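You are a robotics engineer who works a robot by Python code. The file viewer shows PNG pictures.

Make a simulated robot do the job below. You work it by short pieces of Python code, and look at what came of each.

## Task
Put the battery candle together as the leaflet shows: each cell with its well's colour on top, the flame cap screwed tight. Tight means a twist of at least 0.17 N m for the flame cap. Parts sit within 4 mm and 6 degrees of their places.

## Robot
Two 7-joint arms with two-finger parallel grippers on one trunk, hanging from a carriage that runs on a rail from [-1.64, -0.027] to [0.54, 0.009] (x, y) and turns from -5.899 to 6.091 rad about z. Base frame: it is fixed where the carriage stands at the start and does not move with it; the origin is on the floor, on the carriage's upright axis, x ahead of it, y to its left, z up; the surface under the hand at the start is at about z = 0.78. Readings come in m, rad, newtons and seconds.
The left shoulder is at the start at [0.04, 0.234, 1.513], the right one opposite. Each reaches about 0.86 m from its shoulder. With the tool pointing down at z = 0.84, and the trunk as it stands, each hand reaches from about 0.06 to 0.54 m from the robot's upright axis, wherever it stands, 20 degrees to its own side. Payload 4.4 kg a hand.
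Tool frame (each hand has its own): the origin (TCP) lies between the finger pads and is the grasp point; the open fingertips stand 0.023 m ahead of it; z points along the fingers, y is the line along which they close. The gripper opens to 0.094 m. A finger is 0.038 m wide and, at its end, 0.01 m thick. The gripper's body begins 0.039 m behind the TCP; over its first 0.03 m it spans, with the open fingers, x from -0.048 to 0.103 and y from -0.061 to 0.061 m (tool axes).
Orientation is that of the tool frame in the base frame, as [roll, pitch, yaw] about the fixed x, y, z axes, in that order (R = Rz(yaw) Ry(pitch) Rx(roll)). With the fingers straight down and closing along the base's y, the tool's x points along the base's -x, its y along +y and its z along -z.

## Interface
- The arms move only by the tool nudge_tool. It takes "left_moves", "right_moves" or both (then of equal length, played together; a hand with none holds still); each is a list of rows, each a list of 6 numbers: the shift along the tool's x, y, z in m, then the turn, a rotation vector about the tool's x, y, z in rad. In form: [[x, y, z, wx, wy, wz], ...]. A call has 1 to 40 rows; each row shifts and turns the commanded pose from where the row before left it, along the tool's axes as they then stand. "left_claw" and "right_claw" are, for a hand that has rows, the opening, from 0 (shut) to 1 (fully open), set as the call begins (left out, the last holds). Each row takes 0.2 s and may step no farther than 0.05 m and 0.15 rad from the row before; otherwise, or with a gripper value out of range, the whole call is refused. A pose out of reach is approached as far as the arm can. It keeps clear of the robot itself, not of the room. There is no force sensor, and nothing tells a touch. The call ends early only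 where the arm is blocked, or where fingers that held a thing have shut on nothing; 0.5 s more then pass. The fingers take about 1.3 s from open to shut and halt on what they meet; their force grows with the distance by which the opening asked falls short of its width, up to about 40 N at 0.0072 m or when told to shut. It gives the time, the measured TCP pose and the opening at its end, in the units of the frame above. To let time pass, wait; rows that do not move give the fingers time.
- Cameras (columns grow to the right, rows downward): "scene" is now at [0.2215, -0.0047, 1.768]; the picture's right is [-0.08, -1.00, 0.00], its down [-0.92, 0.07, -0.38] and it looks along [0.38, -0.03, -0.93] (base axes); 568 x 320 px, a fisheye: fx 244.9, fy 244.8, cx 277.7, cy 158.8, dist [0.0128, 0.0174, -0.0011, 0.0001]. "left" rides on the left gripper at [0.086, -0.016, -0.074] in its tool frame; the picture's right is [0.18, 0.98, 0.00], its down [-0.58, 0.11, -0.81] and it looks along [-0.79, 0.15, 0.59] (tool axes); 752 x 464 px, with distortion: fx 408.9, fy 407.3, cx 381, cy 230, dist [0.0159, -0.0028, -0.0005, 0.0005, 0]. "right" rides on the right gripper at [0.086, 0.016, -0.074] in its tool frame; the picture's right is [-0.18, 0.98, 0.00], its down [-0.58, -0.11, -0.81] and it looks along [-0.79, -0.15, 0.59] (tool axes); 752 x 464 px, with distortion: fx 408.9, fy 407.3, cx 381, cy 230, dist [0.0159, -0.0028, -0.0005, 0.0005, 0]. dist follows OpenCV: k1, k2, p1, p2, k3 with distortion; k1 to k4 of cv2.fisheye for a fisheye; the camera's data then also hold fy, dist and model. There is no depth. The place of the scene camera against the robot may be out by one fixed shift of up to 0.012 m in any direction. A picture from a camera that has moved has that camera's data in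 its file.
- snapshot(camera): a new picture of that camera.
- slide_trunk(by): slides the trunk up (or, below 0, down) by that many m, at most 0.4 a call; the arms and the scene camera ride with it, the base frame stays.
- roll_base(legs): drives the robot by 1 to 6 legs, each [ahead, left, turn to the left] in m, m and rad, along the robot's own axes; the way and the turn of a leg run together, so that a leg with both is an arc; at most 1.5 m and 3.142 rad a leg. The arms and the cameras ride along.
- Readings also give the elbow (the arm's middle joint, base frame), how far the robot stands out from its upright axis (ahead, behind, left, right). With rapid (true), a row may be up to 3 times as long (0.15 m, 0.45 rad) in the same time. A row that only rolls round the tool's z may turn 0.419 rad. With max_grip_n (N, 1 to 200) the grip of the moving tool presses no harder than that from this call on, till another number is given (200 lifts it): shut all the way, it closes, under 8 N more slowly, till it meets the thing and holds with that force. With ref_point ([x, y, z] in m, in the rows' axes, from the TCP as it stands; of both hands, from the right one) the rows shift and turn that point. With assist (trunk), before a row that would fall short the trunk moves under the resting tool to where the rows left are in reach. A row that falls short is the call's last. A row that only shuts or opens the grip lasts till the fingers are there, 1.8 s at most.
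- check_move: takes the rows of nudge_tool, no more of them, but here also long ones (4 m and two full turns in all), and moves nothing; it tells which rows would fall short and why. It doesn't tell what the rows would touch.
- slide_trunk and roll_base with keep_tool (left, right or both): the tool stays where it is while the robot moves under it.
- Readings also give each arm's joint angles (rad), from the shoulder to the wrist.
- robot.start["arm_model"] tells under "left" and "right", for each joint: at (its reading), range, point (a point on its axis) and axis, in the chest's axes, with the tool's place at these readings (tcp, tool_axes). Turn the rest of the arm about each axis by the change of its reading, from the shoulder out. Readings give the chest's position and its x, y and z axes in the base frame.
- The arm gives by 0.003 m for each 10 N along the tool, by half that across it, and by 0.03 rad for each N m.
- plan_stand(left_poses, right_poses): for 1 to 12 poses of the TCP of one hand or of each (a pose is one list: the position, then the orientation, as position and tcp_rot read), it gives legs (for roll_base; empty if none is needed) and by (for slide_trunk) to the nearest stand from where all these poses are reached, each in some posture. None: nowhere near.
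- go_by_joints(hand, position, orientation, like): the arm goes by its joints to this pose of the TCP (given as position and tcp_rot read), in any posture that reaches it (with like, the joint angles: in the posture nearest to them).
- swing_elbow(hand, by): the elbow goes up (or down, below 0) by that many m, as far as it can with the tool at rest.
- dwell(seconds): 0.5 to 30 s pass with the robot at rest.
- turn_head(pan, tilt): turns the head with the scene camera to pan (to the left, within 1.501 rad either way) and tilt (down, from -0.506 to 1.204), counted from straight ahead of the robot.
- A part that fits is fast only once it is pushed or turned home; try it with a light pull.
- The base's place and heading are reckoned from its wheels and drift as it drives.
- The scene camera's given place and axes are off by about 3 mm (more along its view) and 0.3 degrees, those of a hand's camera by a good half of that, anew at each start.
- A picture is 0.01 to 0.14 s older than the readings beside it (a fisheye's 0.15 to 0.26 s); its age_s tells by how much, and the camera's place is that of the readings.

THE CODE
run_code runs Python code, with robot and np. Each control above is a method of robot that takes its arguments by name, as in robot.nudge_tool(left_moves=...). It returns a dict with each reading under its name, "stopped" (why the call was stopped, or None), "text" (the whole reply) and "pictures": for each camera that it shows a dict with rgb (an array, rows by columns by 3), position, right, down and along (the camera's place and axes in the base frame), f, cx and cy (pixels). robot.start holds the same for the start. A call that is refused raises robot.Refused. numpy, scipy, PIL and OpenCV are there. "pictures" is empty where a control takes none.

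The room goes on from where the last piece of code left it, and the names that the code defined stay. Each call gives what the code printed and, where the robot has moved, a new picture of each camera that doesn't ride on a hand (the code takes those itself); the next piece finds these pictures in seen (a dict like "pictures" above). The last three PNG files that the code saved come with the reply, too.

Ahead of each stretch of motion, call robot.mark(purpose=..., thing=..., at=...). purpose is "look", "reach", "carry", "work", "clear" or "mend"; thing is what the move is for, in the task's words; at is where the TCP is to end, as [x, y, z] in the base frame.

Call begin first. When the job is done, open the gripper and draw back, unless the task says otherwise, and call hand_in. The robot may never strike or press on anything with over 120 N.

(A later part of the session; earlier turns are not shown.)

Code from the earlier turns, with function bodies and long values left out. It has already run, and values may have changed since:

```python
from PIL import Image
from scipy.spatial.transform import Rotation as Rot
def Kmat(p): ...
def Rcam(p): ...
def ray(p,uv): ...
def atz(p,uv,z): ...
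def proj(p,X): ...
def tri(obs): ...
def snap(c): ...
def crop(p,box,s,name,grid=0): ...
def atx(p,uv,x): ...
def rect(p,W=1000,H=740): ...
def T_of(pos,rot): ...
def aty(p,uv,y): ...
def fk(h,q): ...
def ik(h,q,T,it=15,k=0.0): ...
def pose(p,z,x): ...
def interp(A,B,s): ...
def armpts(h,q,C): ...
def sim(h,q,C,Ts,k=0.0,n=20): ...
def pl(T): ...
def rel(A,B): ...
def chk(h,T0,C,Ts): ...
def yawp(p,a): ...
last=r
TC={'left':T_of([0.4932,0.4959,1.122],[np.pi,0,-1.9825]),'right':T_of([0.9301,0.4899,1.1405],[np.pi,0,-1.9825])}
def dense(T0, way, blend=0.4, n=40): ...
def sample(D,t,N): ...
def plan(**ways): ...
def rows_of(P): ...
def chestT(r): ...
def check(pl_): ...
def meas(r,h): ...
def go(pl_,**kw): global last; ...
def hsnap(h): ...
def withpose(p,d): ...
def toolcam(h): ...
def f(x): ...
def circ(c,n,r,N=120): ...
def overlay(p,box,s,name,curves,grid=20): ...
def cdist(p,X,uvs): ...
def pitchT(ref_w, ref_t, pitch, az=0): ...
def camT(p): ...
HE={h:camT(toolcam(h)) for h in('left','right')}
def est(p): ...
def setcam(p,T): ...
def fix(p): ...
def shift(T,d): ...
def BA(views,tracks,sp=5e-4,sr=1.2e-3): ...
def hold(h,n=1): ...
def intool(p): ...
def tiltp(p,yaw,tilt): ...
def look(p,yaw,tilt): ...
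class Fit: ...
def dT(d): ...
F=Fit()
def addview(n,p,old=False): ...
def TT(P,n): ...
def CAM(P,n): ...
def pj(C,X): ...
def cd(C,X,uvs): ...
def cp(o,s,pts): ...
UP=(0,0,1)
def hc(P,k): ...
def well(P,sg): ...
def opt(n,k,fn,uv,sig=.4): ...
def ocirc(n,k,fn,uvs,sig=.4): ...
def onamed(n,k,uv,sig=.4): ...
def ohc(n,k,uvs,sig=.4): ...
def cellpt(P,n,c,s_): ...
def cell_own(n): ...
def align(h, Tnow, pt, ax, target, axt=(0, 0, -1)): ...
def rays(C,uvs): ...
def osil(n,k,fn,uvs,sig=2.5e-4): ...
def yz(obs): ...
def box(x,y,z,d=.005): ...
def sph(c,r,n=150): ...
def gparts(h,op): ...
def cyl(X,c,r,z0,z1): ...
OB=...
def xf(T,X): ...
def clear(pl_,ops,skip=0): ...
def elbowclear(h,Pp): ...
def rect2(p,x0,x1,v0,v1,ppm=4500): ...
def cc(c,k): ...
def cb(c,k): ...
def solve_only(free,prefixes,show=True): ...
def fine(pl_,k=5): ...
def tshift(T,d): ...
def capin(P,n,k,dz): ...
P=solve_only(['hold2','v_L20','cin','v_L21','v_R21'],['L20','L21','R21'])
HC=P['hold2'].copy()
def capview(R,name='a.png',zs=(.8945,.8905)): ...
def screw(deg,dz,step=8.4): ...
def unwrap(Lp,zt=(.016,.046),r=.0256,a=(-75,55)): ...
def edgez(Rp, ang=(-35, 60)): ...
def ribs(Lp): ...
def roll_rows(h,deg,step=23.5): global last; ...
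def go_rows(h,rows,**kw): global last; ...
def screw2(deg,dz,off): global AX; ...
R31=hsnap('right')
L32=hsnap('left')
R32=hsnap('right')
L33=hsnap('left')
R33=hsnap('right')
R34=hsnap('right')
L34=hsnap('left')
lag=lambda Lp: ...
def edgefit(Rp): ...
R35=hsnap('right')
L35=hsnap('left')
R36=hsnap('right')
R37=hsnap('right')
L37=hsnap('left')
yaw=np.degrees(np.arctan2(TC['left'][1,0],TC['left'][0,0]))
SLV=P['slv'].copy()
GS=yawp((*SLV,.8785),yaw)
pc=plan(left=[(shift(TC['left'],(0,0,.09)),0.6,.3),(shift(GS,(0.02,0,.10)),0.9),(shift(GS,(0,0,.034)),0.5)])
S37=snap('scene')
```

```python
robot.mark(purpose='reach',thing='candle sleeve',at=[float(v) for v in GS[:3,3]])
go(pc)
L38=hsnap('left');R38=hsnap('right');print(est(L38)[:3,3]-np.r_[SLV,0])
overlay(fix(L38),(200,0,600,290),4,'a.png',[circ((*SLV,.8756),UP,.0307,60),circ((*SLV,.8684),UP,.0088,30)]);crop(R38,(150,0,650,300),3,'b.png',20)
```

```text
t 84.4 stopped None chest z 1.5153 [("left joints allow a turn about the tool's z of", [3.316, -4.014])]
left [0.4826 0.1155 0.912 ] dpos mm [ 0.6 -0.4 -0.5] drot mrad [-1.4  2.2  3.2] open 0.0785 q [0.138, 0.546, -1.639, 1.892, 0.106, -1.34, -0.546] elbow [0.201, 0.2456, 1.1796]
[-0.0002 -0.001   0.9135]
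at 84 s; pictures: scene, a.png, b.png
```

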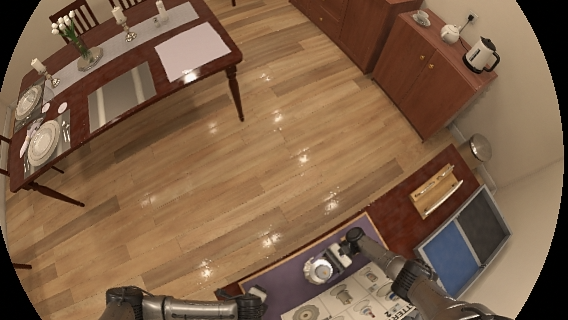

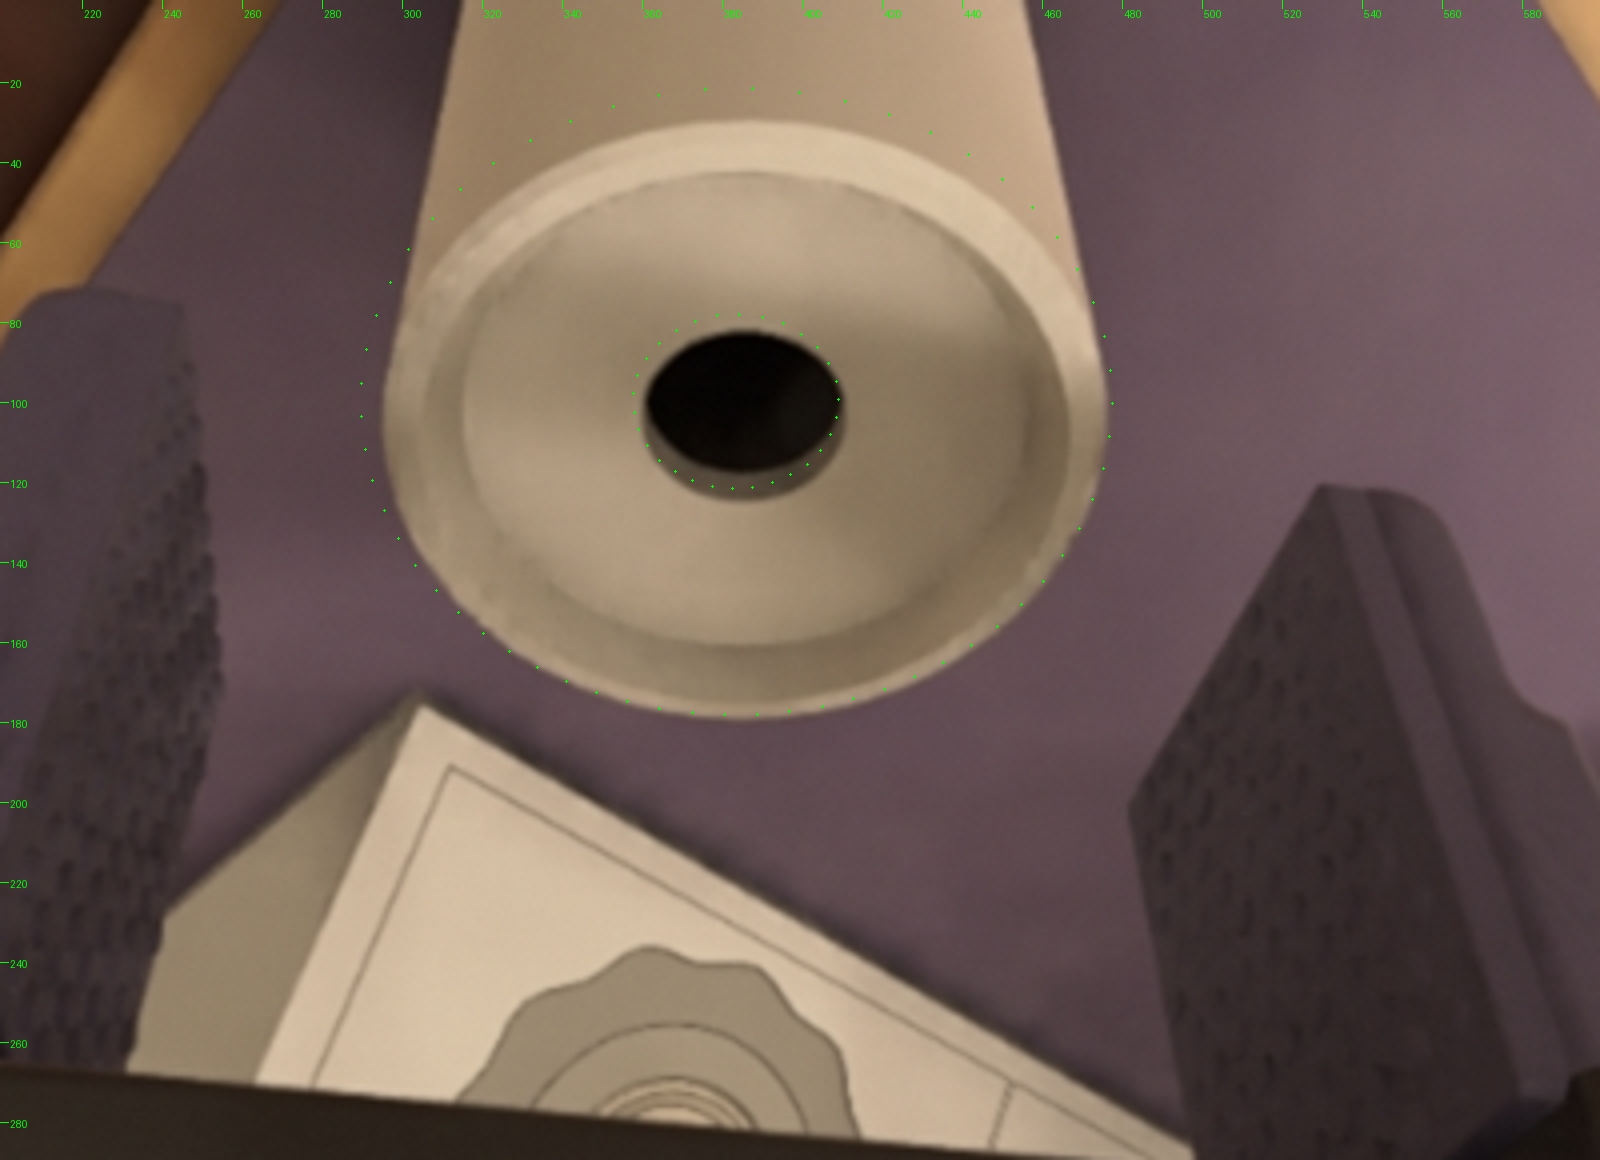

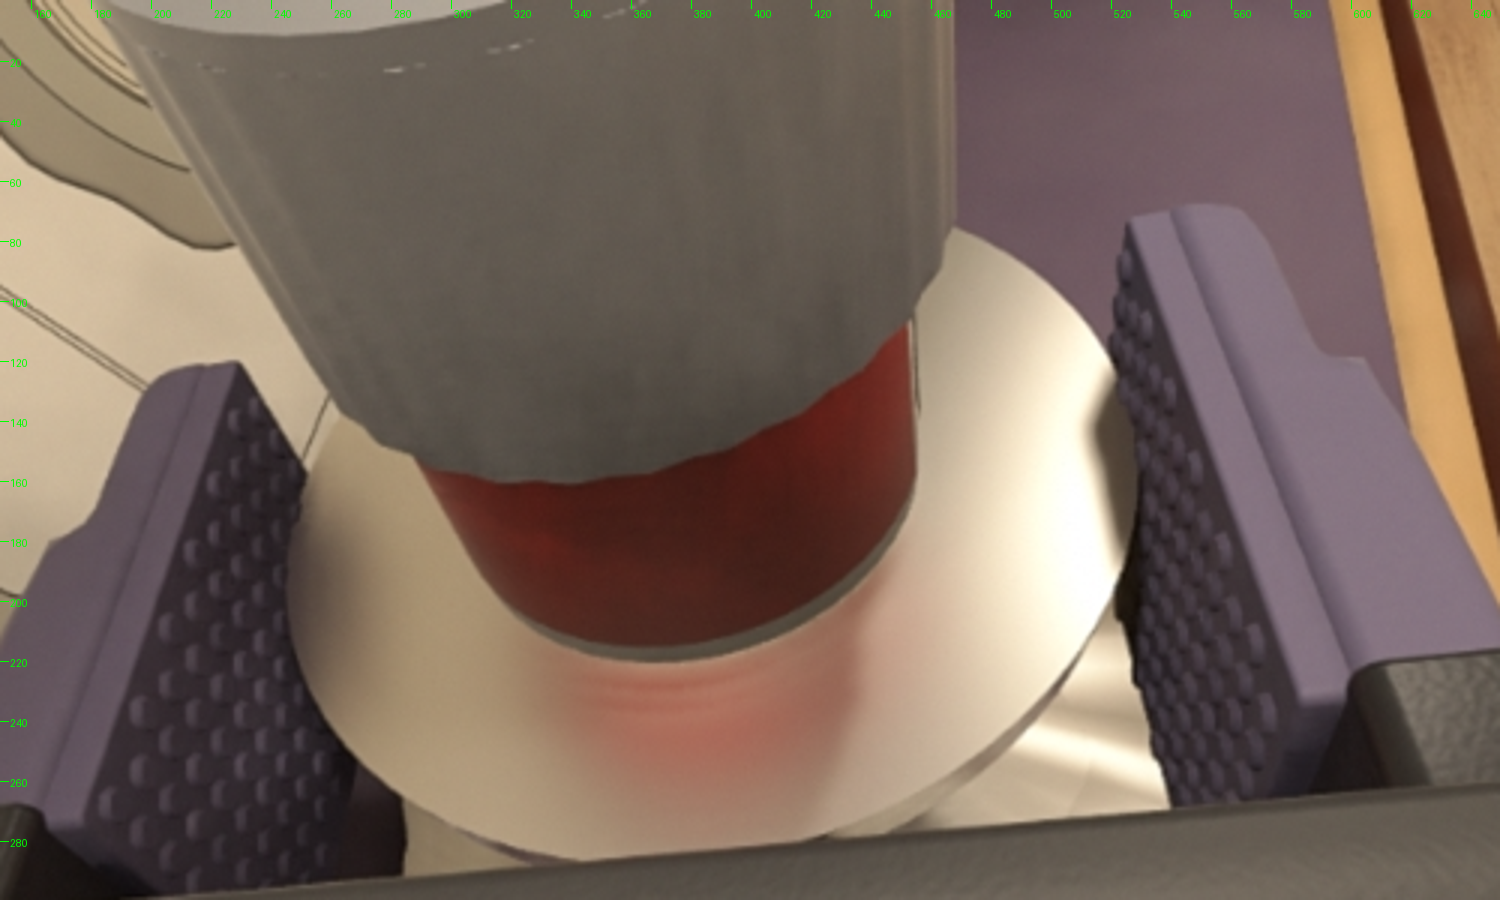

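```python
go(plan(left=[(tshift(TC['left'],(-.0009,.0003,.034)),0.3)]))
go(hold('left'),left_claw=0.0,max_grip_n=15)
L39=hsnap('left');print(est(L39)[:3,3]-np.r_[SLV,0])
crop(L39,(200,0,600,290),4,'a.png',20)
OB['sleeve']=lambda X:np.ones(len(X))
OV=yawp((*(HC+[-.001,0]),1.075),yaw)
pc=plan(left=[(shift(TC['left'],(0,0,.06)),0.55),(shift(OV,(-.085,.008,0)),0.9),(OV,0.7,.3),(shift(OV,(0,0,-.055)),0.4)]);check(pc);clear(fine(pc),dict(right=.083,left=.06))
SP=np.concatenate([circ((0,0,z),UP,r_,80) for z,r_ in((.086,.0305),(.086,.027),(.07,.0305),(.05,.0305))])
print([round(1e3*min(OB[k](xf(T,SP)).min() for T in fine(pc)['left'])) for k in('holder','cap','leaf')])
print(np.array([np.r_[T[:2,3]-HC,T[2,3]-.086] for T in pc['left']]))
```

```text
t 85.3 stopped None chest z 1.5149 [("left joints allow a turn about the tool's z of", [3.316, -4.014])]
left [0.483  0.1122 0.8785] dpos mm [ 0.2 -3.1  0. ] drot mrad [-1.4  2.2  3.2] open 0.0785 q [0.138, 0.506, -1.655, 1.761, 0.105, -1.248, -0.539] elbow [0.2125, 0.2391, 1.177]
t 87.6 stopped None chest z 1.5149 [("left joints allow a turn about the tool's z of", [3.316, -4.014])]
left [0.4833 0.1123 0.8785] dpos mm [ 0.5 -3.   0. ] drot mrad [-2.5  3.8  3.2] open 0.0587 q [0.138, 0.506, -1.655, 1.759, 0.106, -1.248, -0.541] elbow [0.2125, 0.2391, 1.177]
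[ 0.0013 -0.0032  0.8793]
rows 12 every row is in reach
left [ 0.28 -0.06 -1.53  1.67  0.28 -1.74 -0.58] elbow [0.4269 0.2118 1.1575] leaf 0.187 miny 0.21 min|q6| 1.31
left {'holder': '80 finger@59', 'cap': '30 finger@59', 'sleeve': '1000 finger@0', 'leaf': '112 finger@0', 'cradle': '204 finger@59', 'mat': '67 finger@0', 'hand': '43 finger@59'}
[18, 7, 86]
[[-0.2473  0.0261  0.7925]
 [-0.2473  0.0261  0.819 ]
 [-0.2439  0.0258  0.8474]
 [-0.218   0.0228  0.8773]
 [-0.185   0.0191  0.9052]
 [-0.152   0.0154  0.9332]
 [-0.119   0.0117  0.9611]
 [-0.0845  0.008   0.9833]
 [-0.0496  0.0046  0.989 ]
 [-0.016   0.0014  0.989 ]
 [-0.001   0.      0.9726]
 [-0.001   0.      0.9533]
 [-0.001   0.      0.934 ]]
at 88 s; pictures: scene, a.png
```

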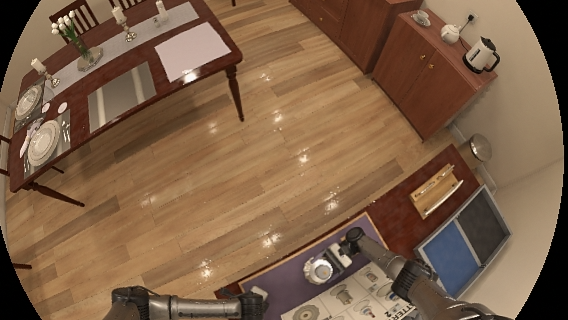

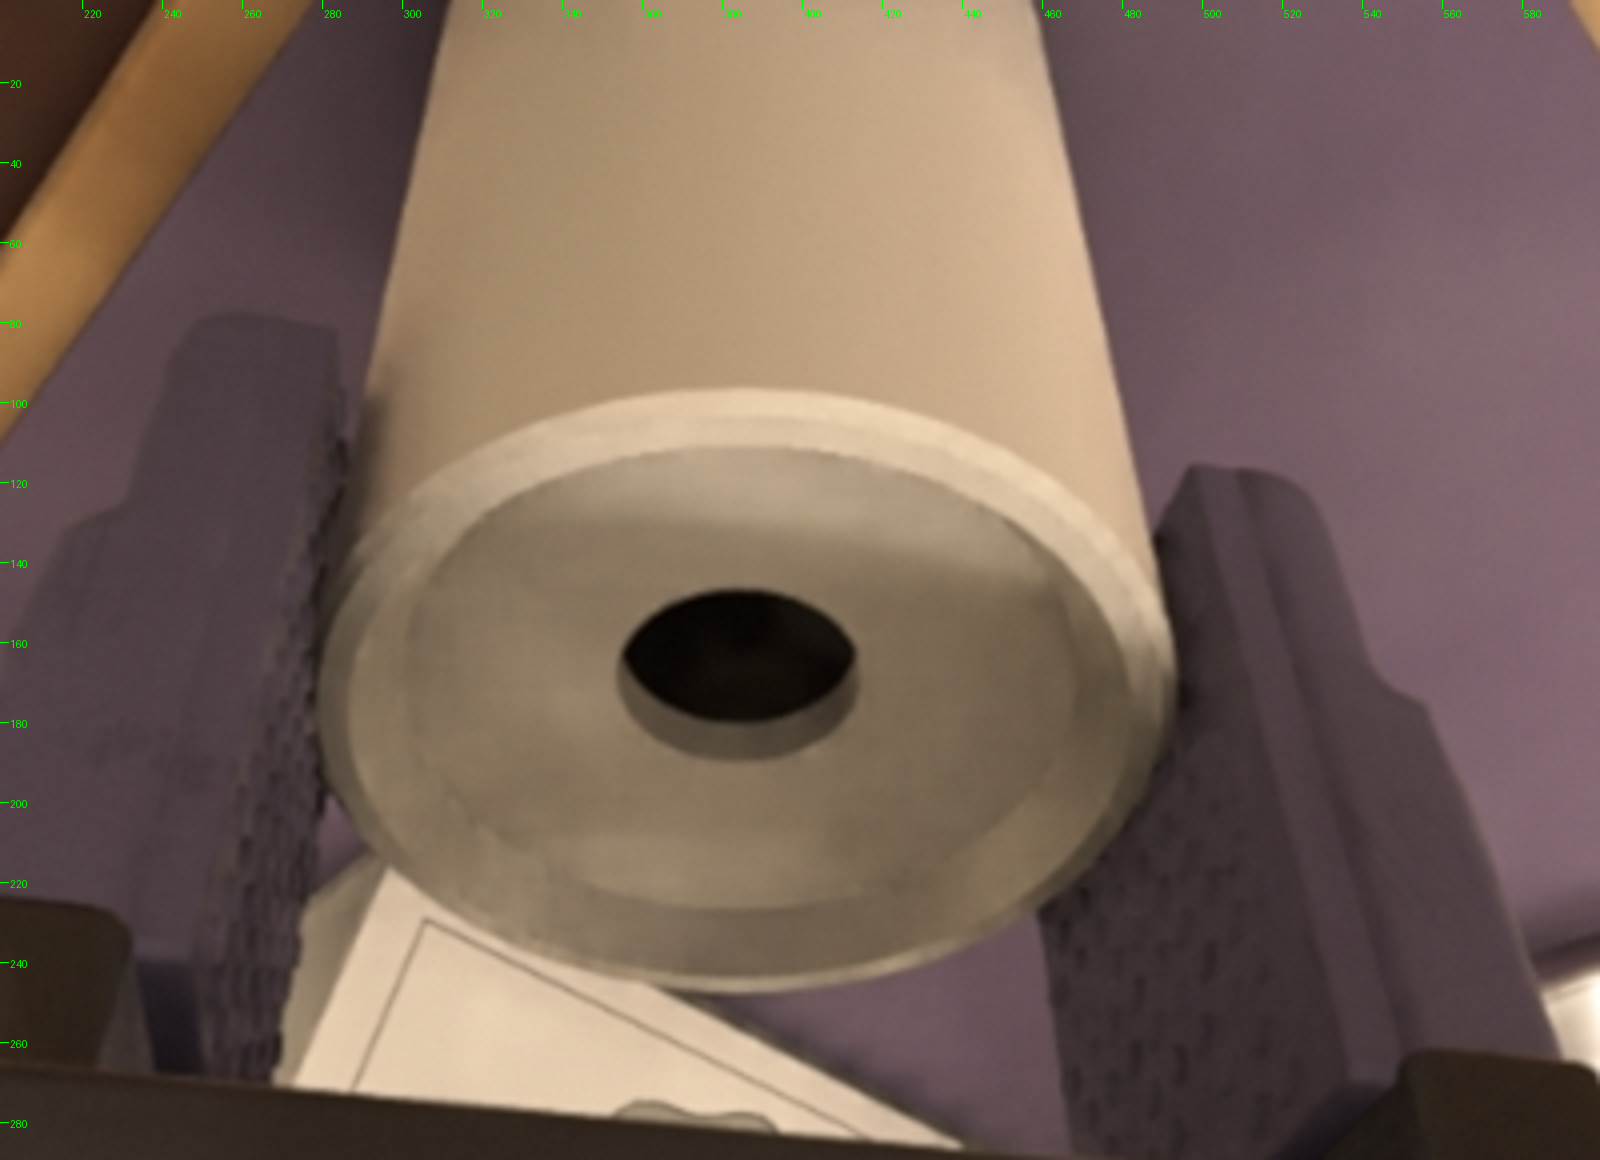

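```python
addview('L39',L39);o=(200,0)
F.par('sin',(0,0,.005,0,0),[3e-3,3e-4,1.5e-3,.005,.005]);F.par('sr',(.03,.0087,.006),[2e-4,5e-4,2e-3])
ocirc('L39','rim',lambda P:circ(*capin(P,'L39','sin',0),P['sr'][0]),cp(o,4,[(316,700),(360,548),(480,445),(620,397),(740,386),(880,402),(1020,462),(1130,560),(1178,690),(1140,810)]),.6)
ocirc('L39','hole',lambda P:circ(*capin(P,'L39','sin',P['sr'][2]),P['sr'][1]),cp(o,4,[(615,672),(660,612),(740,588),(825,617),(859,680),(815,742),(738,761),(655,737)]),.6)
osil('L39','sil',lambda P:(*capin(P,'L39','sin',0),P['sr'][0]),cp(o,4,[(446,5),(404,210),(366,385),(1032,5),(1079,210),(1142,505)]),2e-4)
P=solve_only(['sin','sr'],['L39'])
SB=xf(np.linalg.inv(TT(P,'L39')),capin(P,'L39','sin',.081)[0]);print(SB)
OV=yawp((*(HC+[-.001,0]),1.083),yaw);OV=tshift(OV,(-SB[0],-SB[1],0))
pc=plan(left=[(shift(TC['left'],(0,0,.06)),0.5),(shift(OV,(-.085,.008,0)),0.85),(OV,0.55,.3),(shift(OV,(0,0,-.065)),0.35)]);check(pc)
robot.mark(purpose='carry',thing='candle sleeve over the cap onto the dish',at=[float(HC[0]),float(HC[1]),0.949])
go(pc)
L40=hsnap('left');R40=hsnap('right');print(xf(est(L40),SB)-np.r_[HC,0],est(L40)[:3,2])
overlay(setcam(L40,est(L40)@HE['left']@dT(P['he_left'])),(100,0,700,290),3,'a.png',[circ((*HC,.8626),UP,.0411)]);crop(R40,(150,0,650,300),3,'b.png',20)
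```

```text
cost 57.03221338702773 202 {'L39:rim': 1.8, 'L39:hole': 0.7, 'L39:sil': 0.6}
sin [2.8 0.  4.2 2.9 2.7] +- [0.5 0.1 0.5 1.9 3.3]
sr [30.   8.8  6.8] +- [0.2 0.1 0.2]
[0.003  0.0003 0.0852]
rows 14 every row is in reach
left [ 0.27 -0.07 -1.53  1.66  0.27 -1.73 -0.58] elbow [0.4282 0.2093 1.1573] leaf 0.185 miny 0.21 min|q6| 1.31
t 90.8 stopped None chest z 1.5149 [("left joints allow a turn about the tool's z of", [3.142, -1.396])]
left [0.7338 0.0848 1.0168] dpos mm [ 3.3 -1.7 -1.2] drot mrad [ 2.3 -1.6  3.2] open 0.0587 q [0.271, -0.07, -1.529, 1.658, 0.269, -1.735, -0.579] elbow [0.4289, 0.2081, 1.154]
[ 0.0016 -0.0013  0.9327] [ 0.002  0.002 -1.   ]
at 91 s; pictures: scene, a.png, b.png
```

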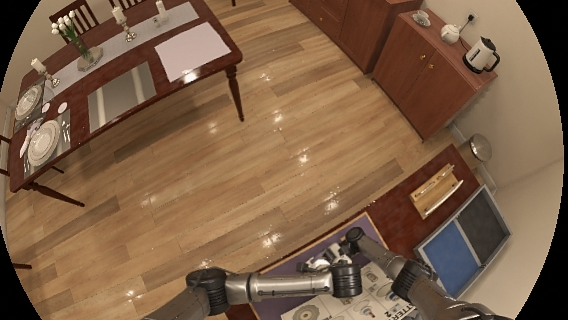

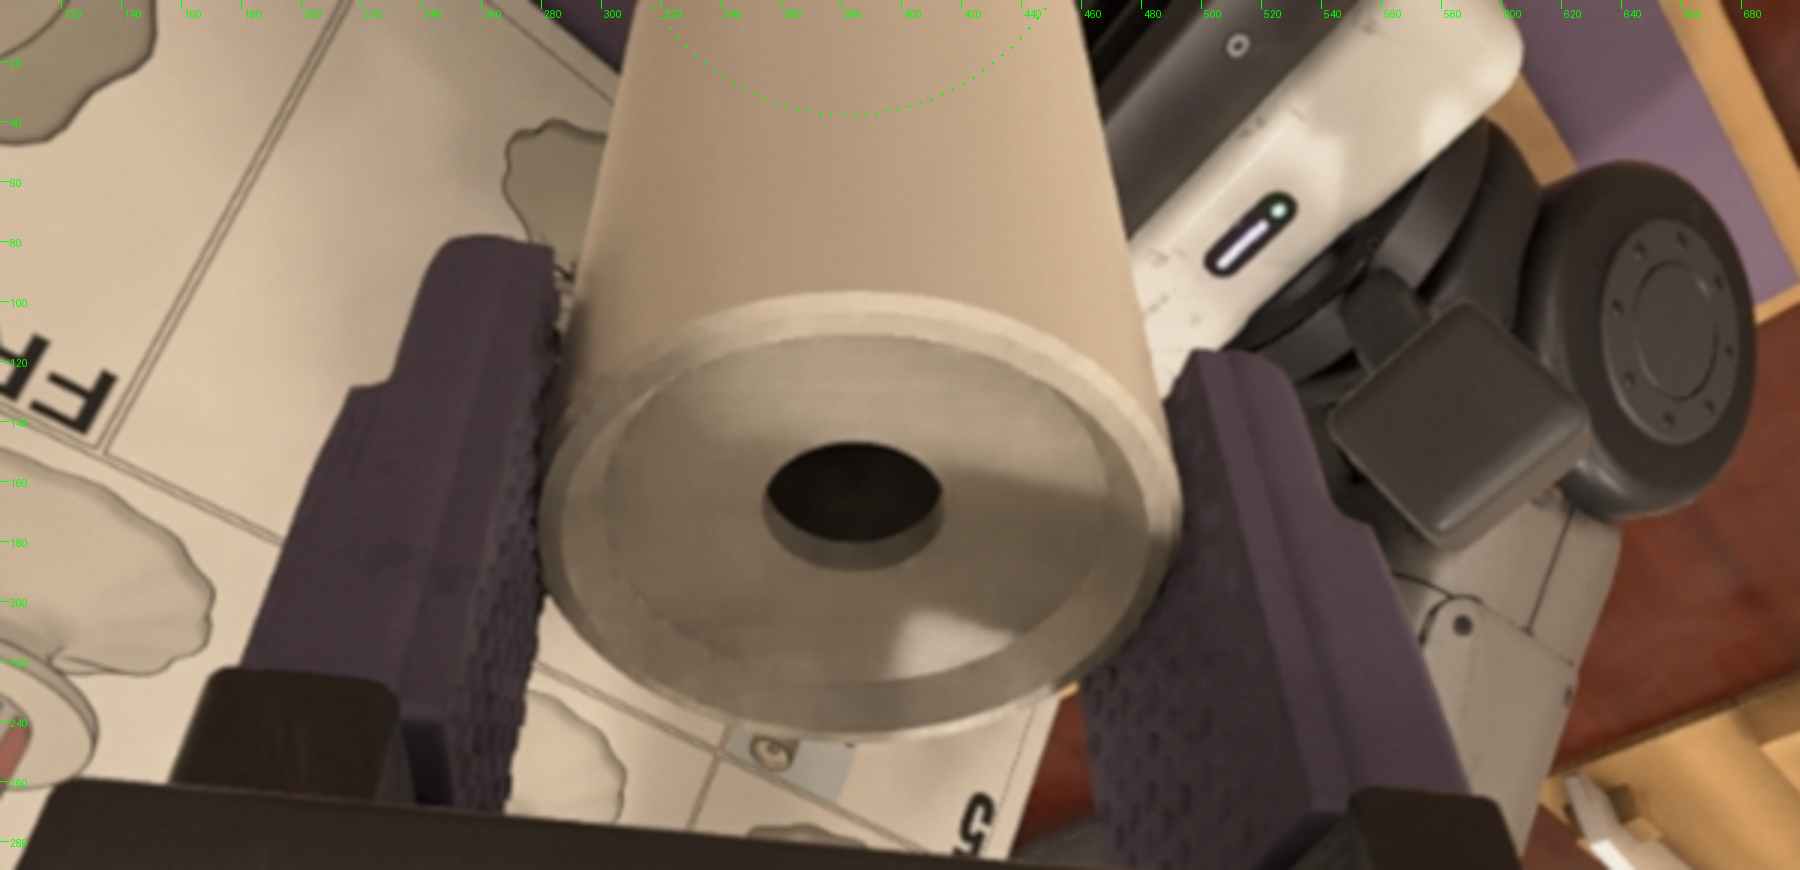

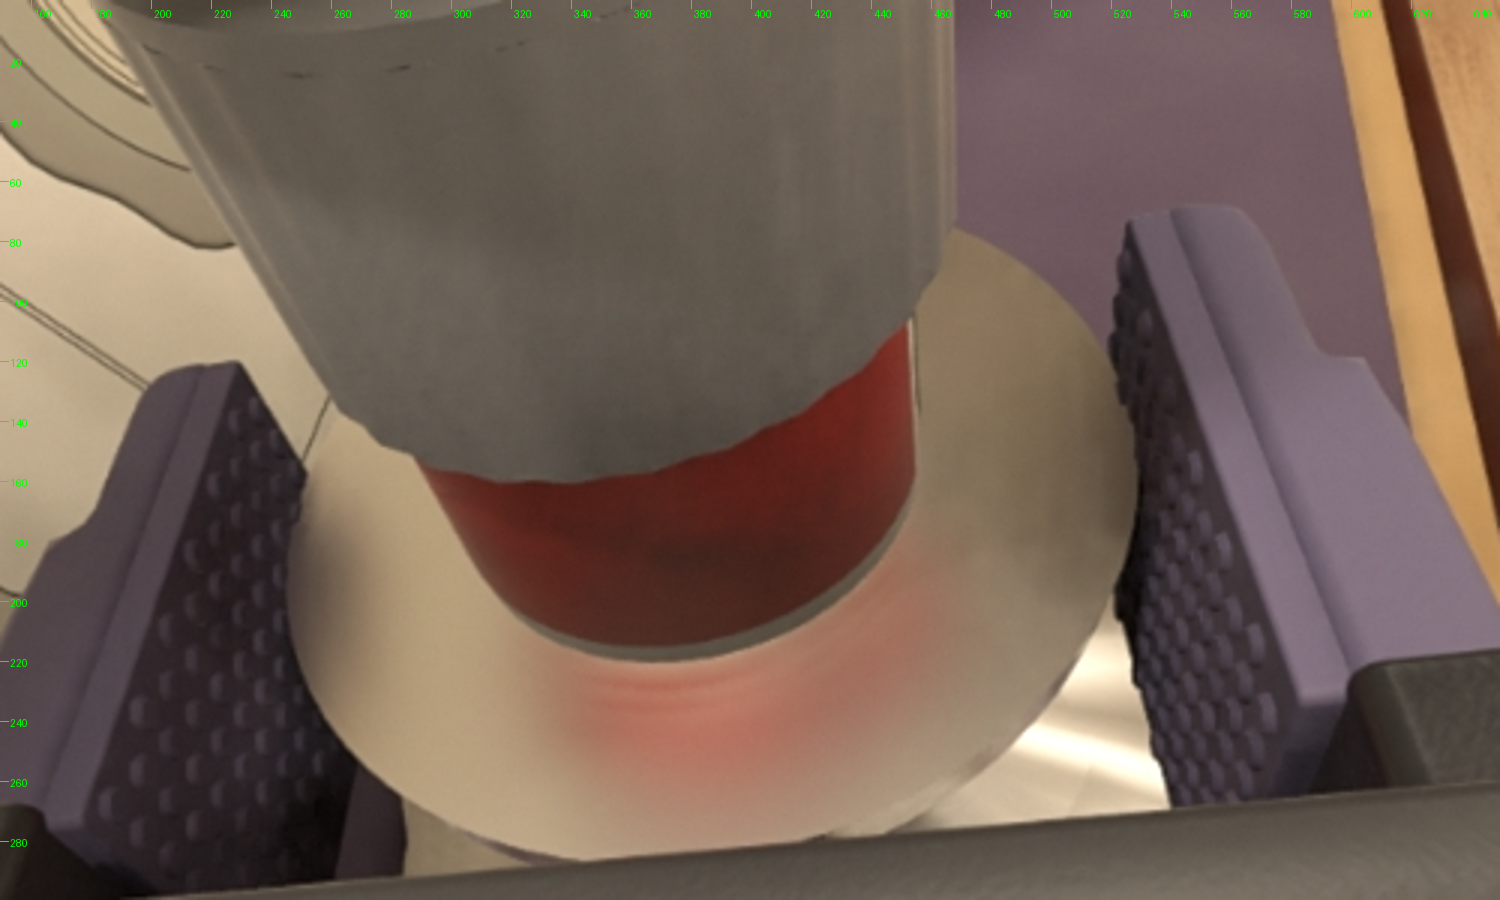

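```python
go(plan(left=[(shift(TC['left'],(-.0016,.0013,-.006)),0.1),(shift(TC['left'],(-.0016,.0013,-.019)),0.12)]))
L41=hsnap('left');R41=hsnap('right');sb=xf(est(L41),SB);print(sb-np.r_[HC,0],est(L41)[:3,2])
overlay(setcam(R41,CAM(P,'R21')),(100,0,600,300),3,'b.png',[circ((*HC,sb[2]),UP,.03)])
```

```text
t 91.9 stopped None chest z 1.5149 [("left joints allow a turn about the tool's z of", [3.142, -1.571])]
left [0.7316 0.0866 0.9983] dpos mm [ 2.7 -1.2 -0.7] drot mrad [ 0.6 -2.7  3.2] open 0.0587 q [0.265, -0.063, -1.534, 1.611, 0.262, -1.679, -0.59] elbow [0.4254, 0.2076, 1.1562]
[-0.0003  0.0008  0.9137] [ 0.0017  0.0007 -1.    ]
at 92 s; pictures: scene, b.png
```

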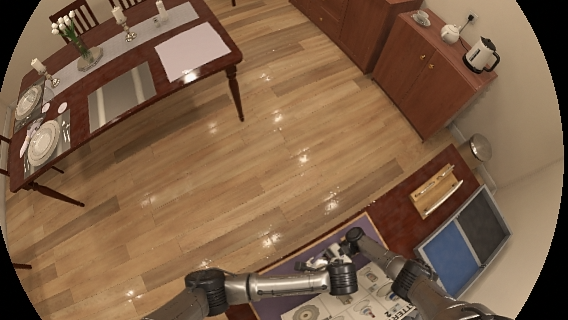

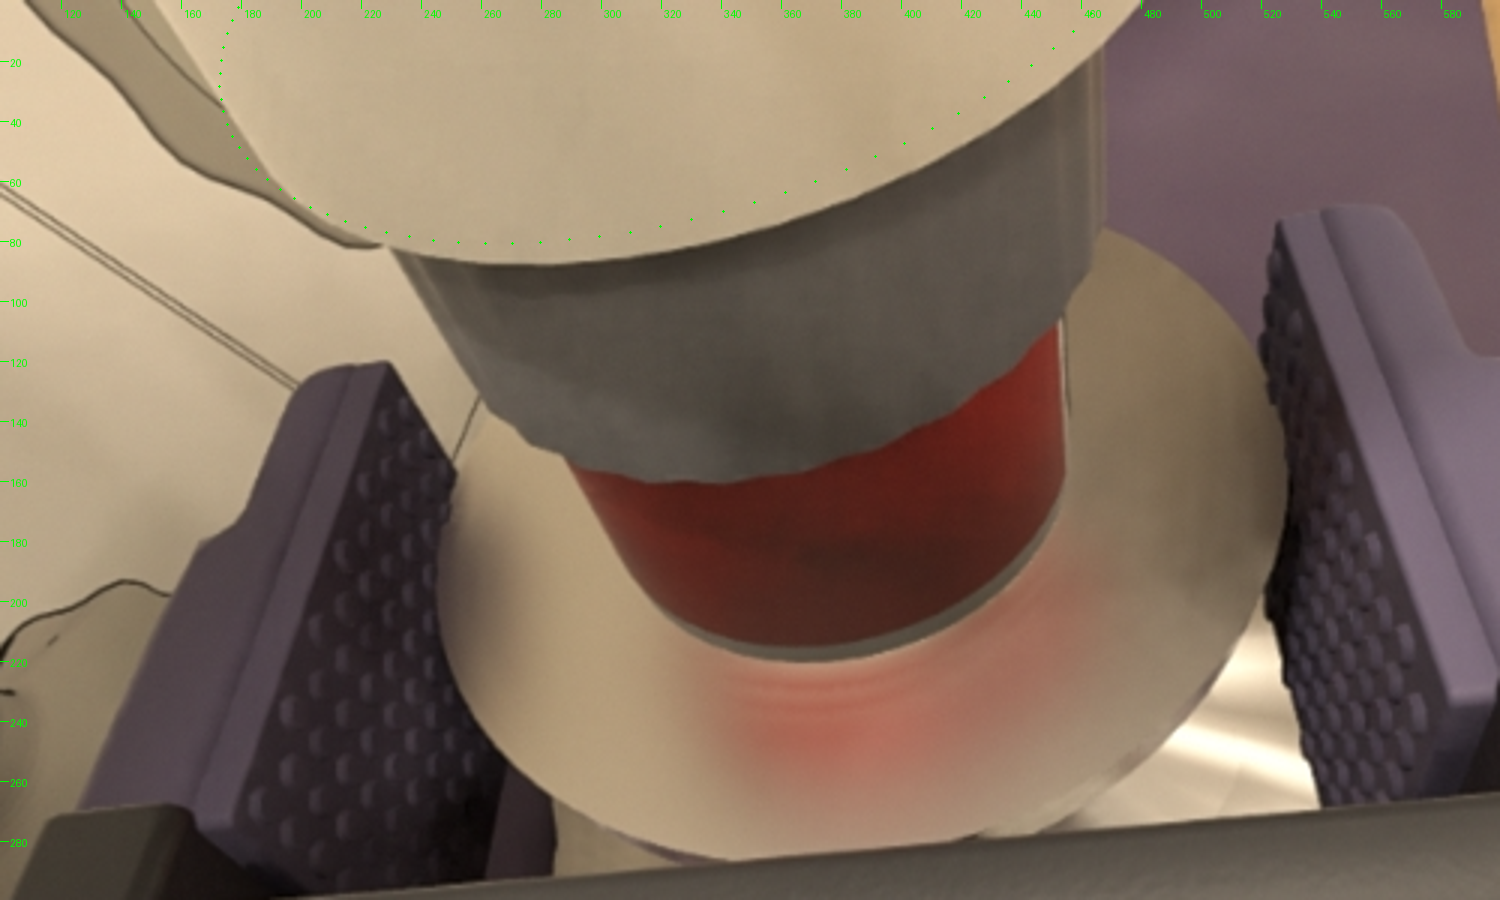

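```python
pc=plan(left=[(shift(TC['left'],(0,-.0007,-.008)),0.2),(shift(TC['left'],(0,-.0007,-.044)),0.25),(shift(TC['left'],(0,-.0007,-.052)),0.08)]);clear(pc,dict(right=.083,left=.075))
go(pc)
L42=hsnap('left');R42=hsnap('right');sb=xf(est(L42),SB);print(sb-np.r_[HC,0],est(L42)[:3,2])
overlay(setcam(R42,CAM(P,'R21')),(100,0,600,300),3,'b.png',[circ((*HC,.8626),UP,.03)]);crop(L42,(200,0,600,290),3,'a.png',20)
```

```text
left {'holder': '21 finger@6', 'cap': '9 body@6', 'sleeve': '1000 finger@0', 'leaf': '99 finger@6', 'cradle': '137 finger@6', 'mat': '130 finger@6', 'hand': '16 finger@5'}
t 93.4 stopped None chest z 1.515 [("left joints allow a turn about the tool's z of", [3.142, -1.571])]
left [0.7307 0.0864 0.9487] dpos mm [ 1.8 -0.7  1.7] drot mrad [-1.4 -1.6  3.2] open 0.0588 q [0.248, -0.07, -1.55, 1.457, 0.246, -1.531, -0.613] elbow [0.4254, 0.1993, 1.1541]
[-0.0017 -0.      0.864 ] [ 0.0014 -0.0016 -1.    ]
at 93 s; pictures: scene, b.png, a.png
```

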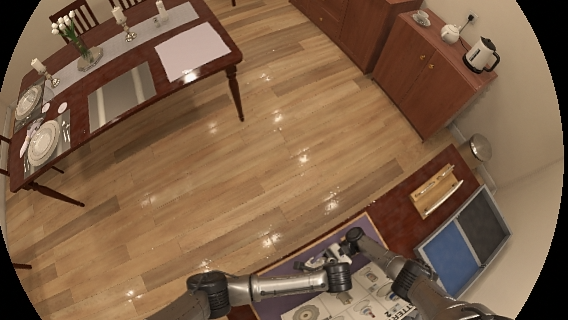

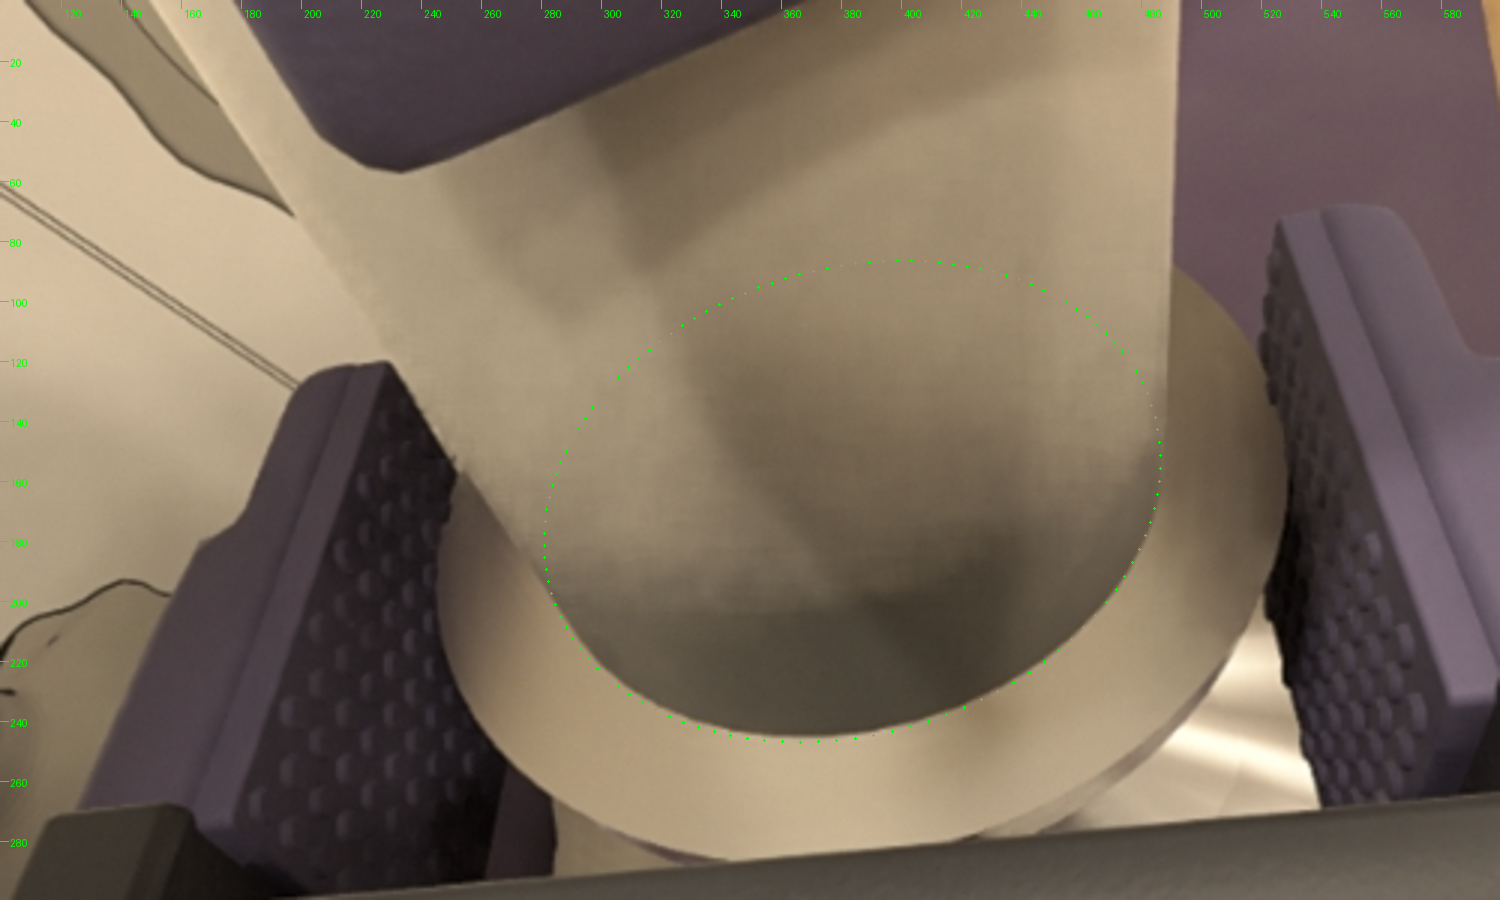

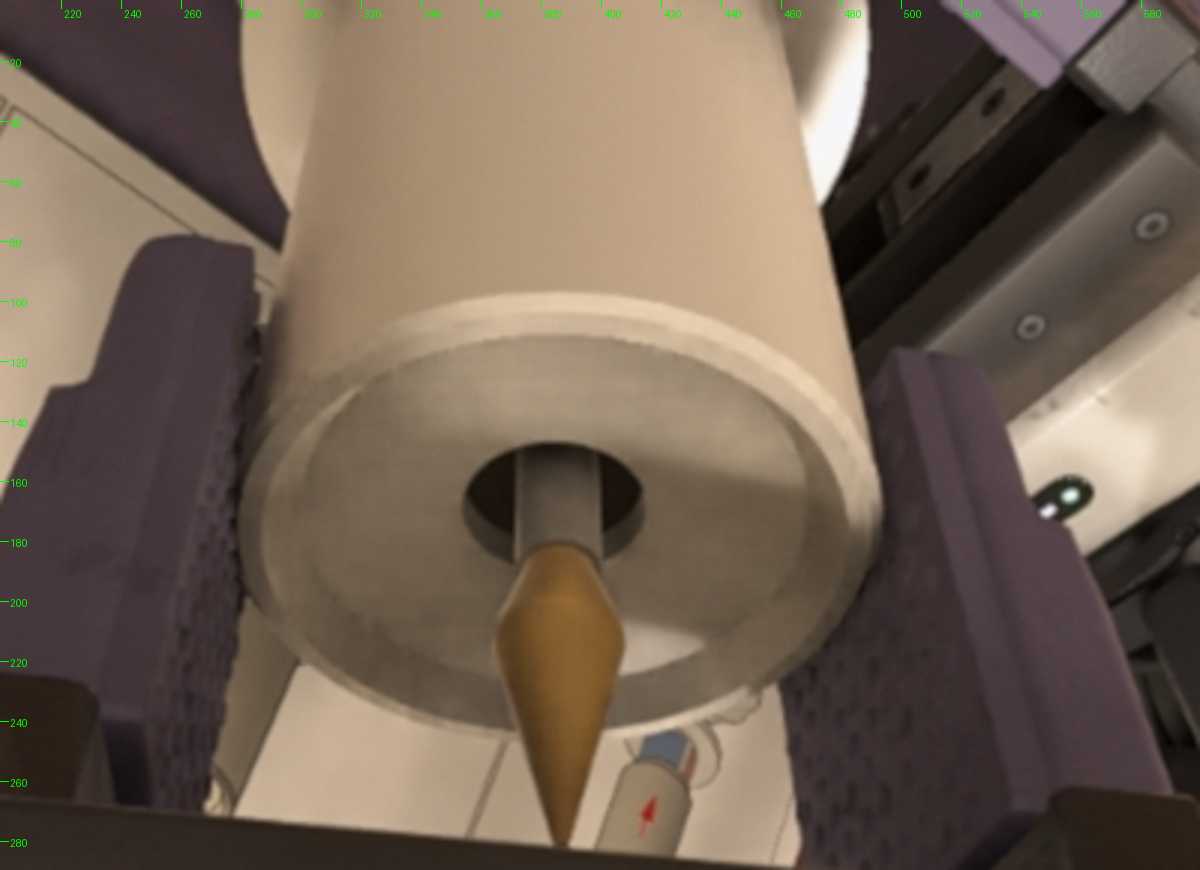

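```python
OB['sleeve']=lambda X:cyl(X,HC,.0302,.8626,.946)
LE=look((.645,.225,1.055),yaw,12)
pc=plan(left=[(shift(TC['left'],(0,0,.095)),0.5,.3),(LE,0.8)],right=[(shift(tshift(TC['right'],(0,0,-.06)),(0,0,.02)),0.4),(shift(tshift(TC['right'],(0,0,-.125)),(0,0.015,.10)),0.7)])
check(pc);clear(fine(pc),dict(right=.094,left=.076));ec=elbowclear('right',pc['right']);print(ec);assert ec>.02
robot.mark(purpose='clear',thing='finished battery candle',at=[float(v) for v in LE[:3,3]])
go({**hold('left'),**hold('right')},left_claw=0.81,right_claw=1.0)
assert last['left_opening']>.072 and last['right_opening']>.091
go(pc)
L43=hsnap('left');R43=hsnap('right');S43=snap('scene')
cv=[circ((*HC,.8626),UP,.0411,60),circ((*HC,.8626),UP,.03,50),circ((*HC,.9437),UP,.03,50)]
overlay(setcam(L43,est(L43)@HE['left']@dT(P['he_left'])),(180,0,580,290),4,'a.png',cv,0);Image.open('a.png').rotate(180).save('a.png')
overlay(fix(R43),(150,0,650,300),3,'b.png',cv,0);crop(S43,(225,200,435,320),7,'c.png')
```

```text
rows 8 every row is in reach
left [ 0.35  0.33 -1.26  2.    0.6  -1.62 -0.79] elbow [0.305  0.2991 1.1767] leaf 0.191 miny 0.20 min|q6| 1.59
right [ 0.17  0.66 -0.86  1.1   2.13 -1.7   0.82] elbow [ 0.9888 -0.0675  1.2127] leaf 0.127 miny -0.07 min|q6| 1.61
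left {'holder': '23 finger@0', 'cap': '10 finger@0', 'sleeve': '6 finger@0', 'leaf': '101 finger@0', 'cradle': '140 finger@0', 'mat': '135 finger@0', 'hand': '18 finger@0'}
right {'holder': '4 finger@0', 'cap': '21 finger@5', 'sleeve': '15 finger@3', 'leaf': '46 finger@0', 'cradle': '12 wrist@0', 'mat': '21 body@0', 'hand': '18 cam@0'}
0.05431215384519204
t 94.2 stopped None chest z 1.5129 [("left joints allow a turn about the tool's z of", [3.142, -1.571]), ("right joints allow a turn about the tool's z of", [2.443, -3.491])]
left [0.7299 0.0881 0.9466] dpos mm [ 1.   1.  -0.4] drot mrad [-1.4 -1.6  3.2] open 0.0756 q [0.246, -0.068, -1.55, 1.452, 0.246, -1.525, -0.614] elbow [0.4264, 0.198, 1.1509]
right [0.7436 0.0904 0.8582] dpos mm [ 0.8 -3.1 -0.7] drot mrad [-5.9 -2.8  4.4] open 0.0939 q [0.126, 0.358, -0.953, 0.709, 2.009, -1.587, 0.569] elbow [0.8893, -0.0342, 1.1611]
t 96.3 stopped None chest z 1.5127 [("left joints allow a turn about the tool's z of", [3.316, -2.793]), ("right joints allow a turn about the tool's z of", [2.269, -3.84])]
left [0.6465 0.2241 1.0553] dpos mm [ 1.5 -0.9  0.3] drot mrad [-3.5 -3.   1.4] open 0.0756 q [0.353, 0.328, -1.26, 2.002, 0.599, -1.63, -0.789] elbow [0.3076, 0.2983, 1.1762]
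right [0.8677 0.1286 0.969 ] dpos mm [ 2.1 -1.5  1.4] drot mrad [-2.4 -0.4  2.6] open 0.0939 q [0.169, 0.674, -0.873, 1.114, 2.142, -1.696, 0.824] elbow [0.9933, -0.0689, 1.2134]
at 96 s; pictures: scene, a.png, b.png, c.png
```

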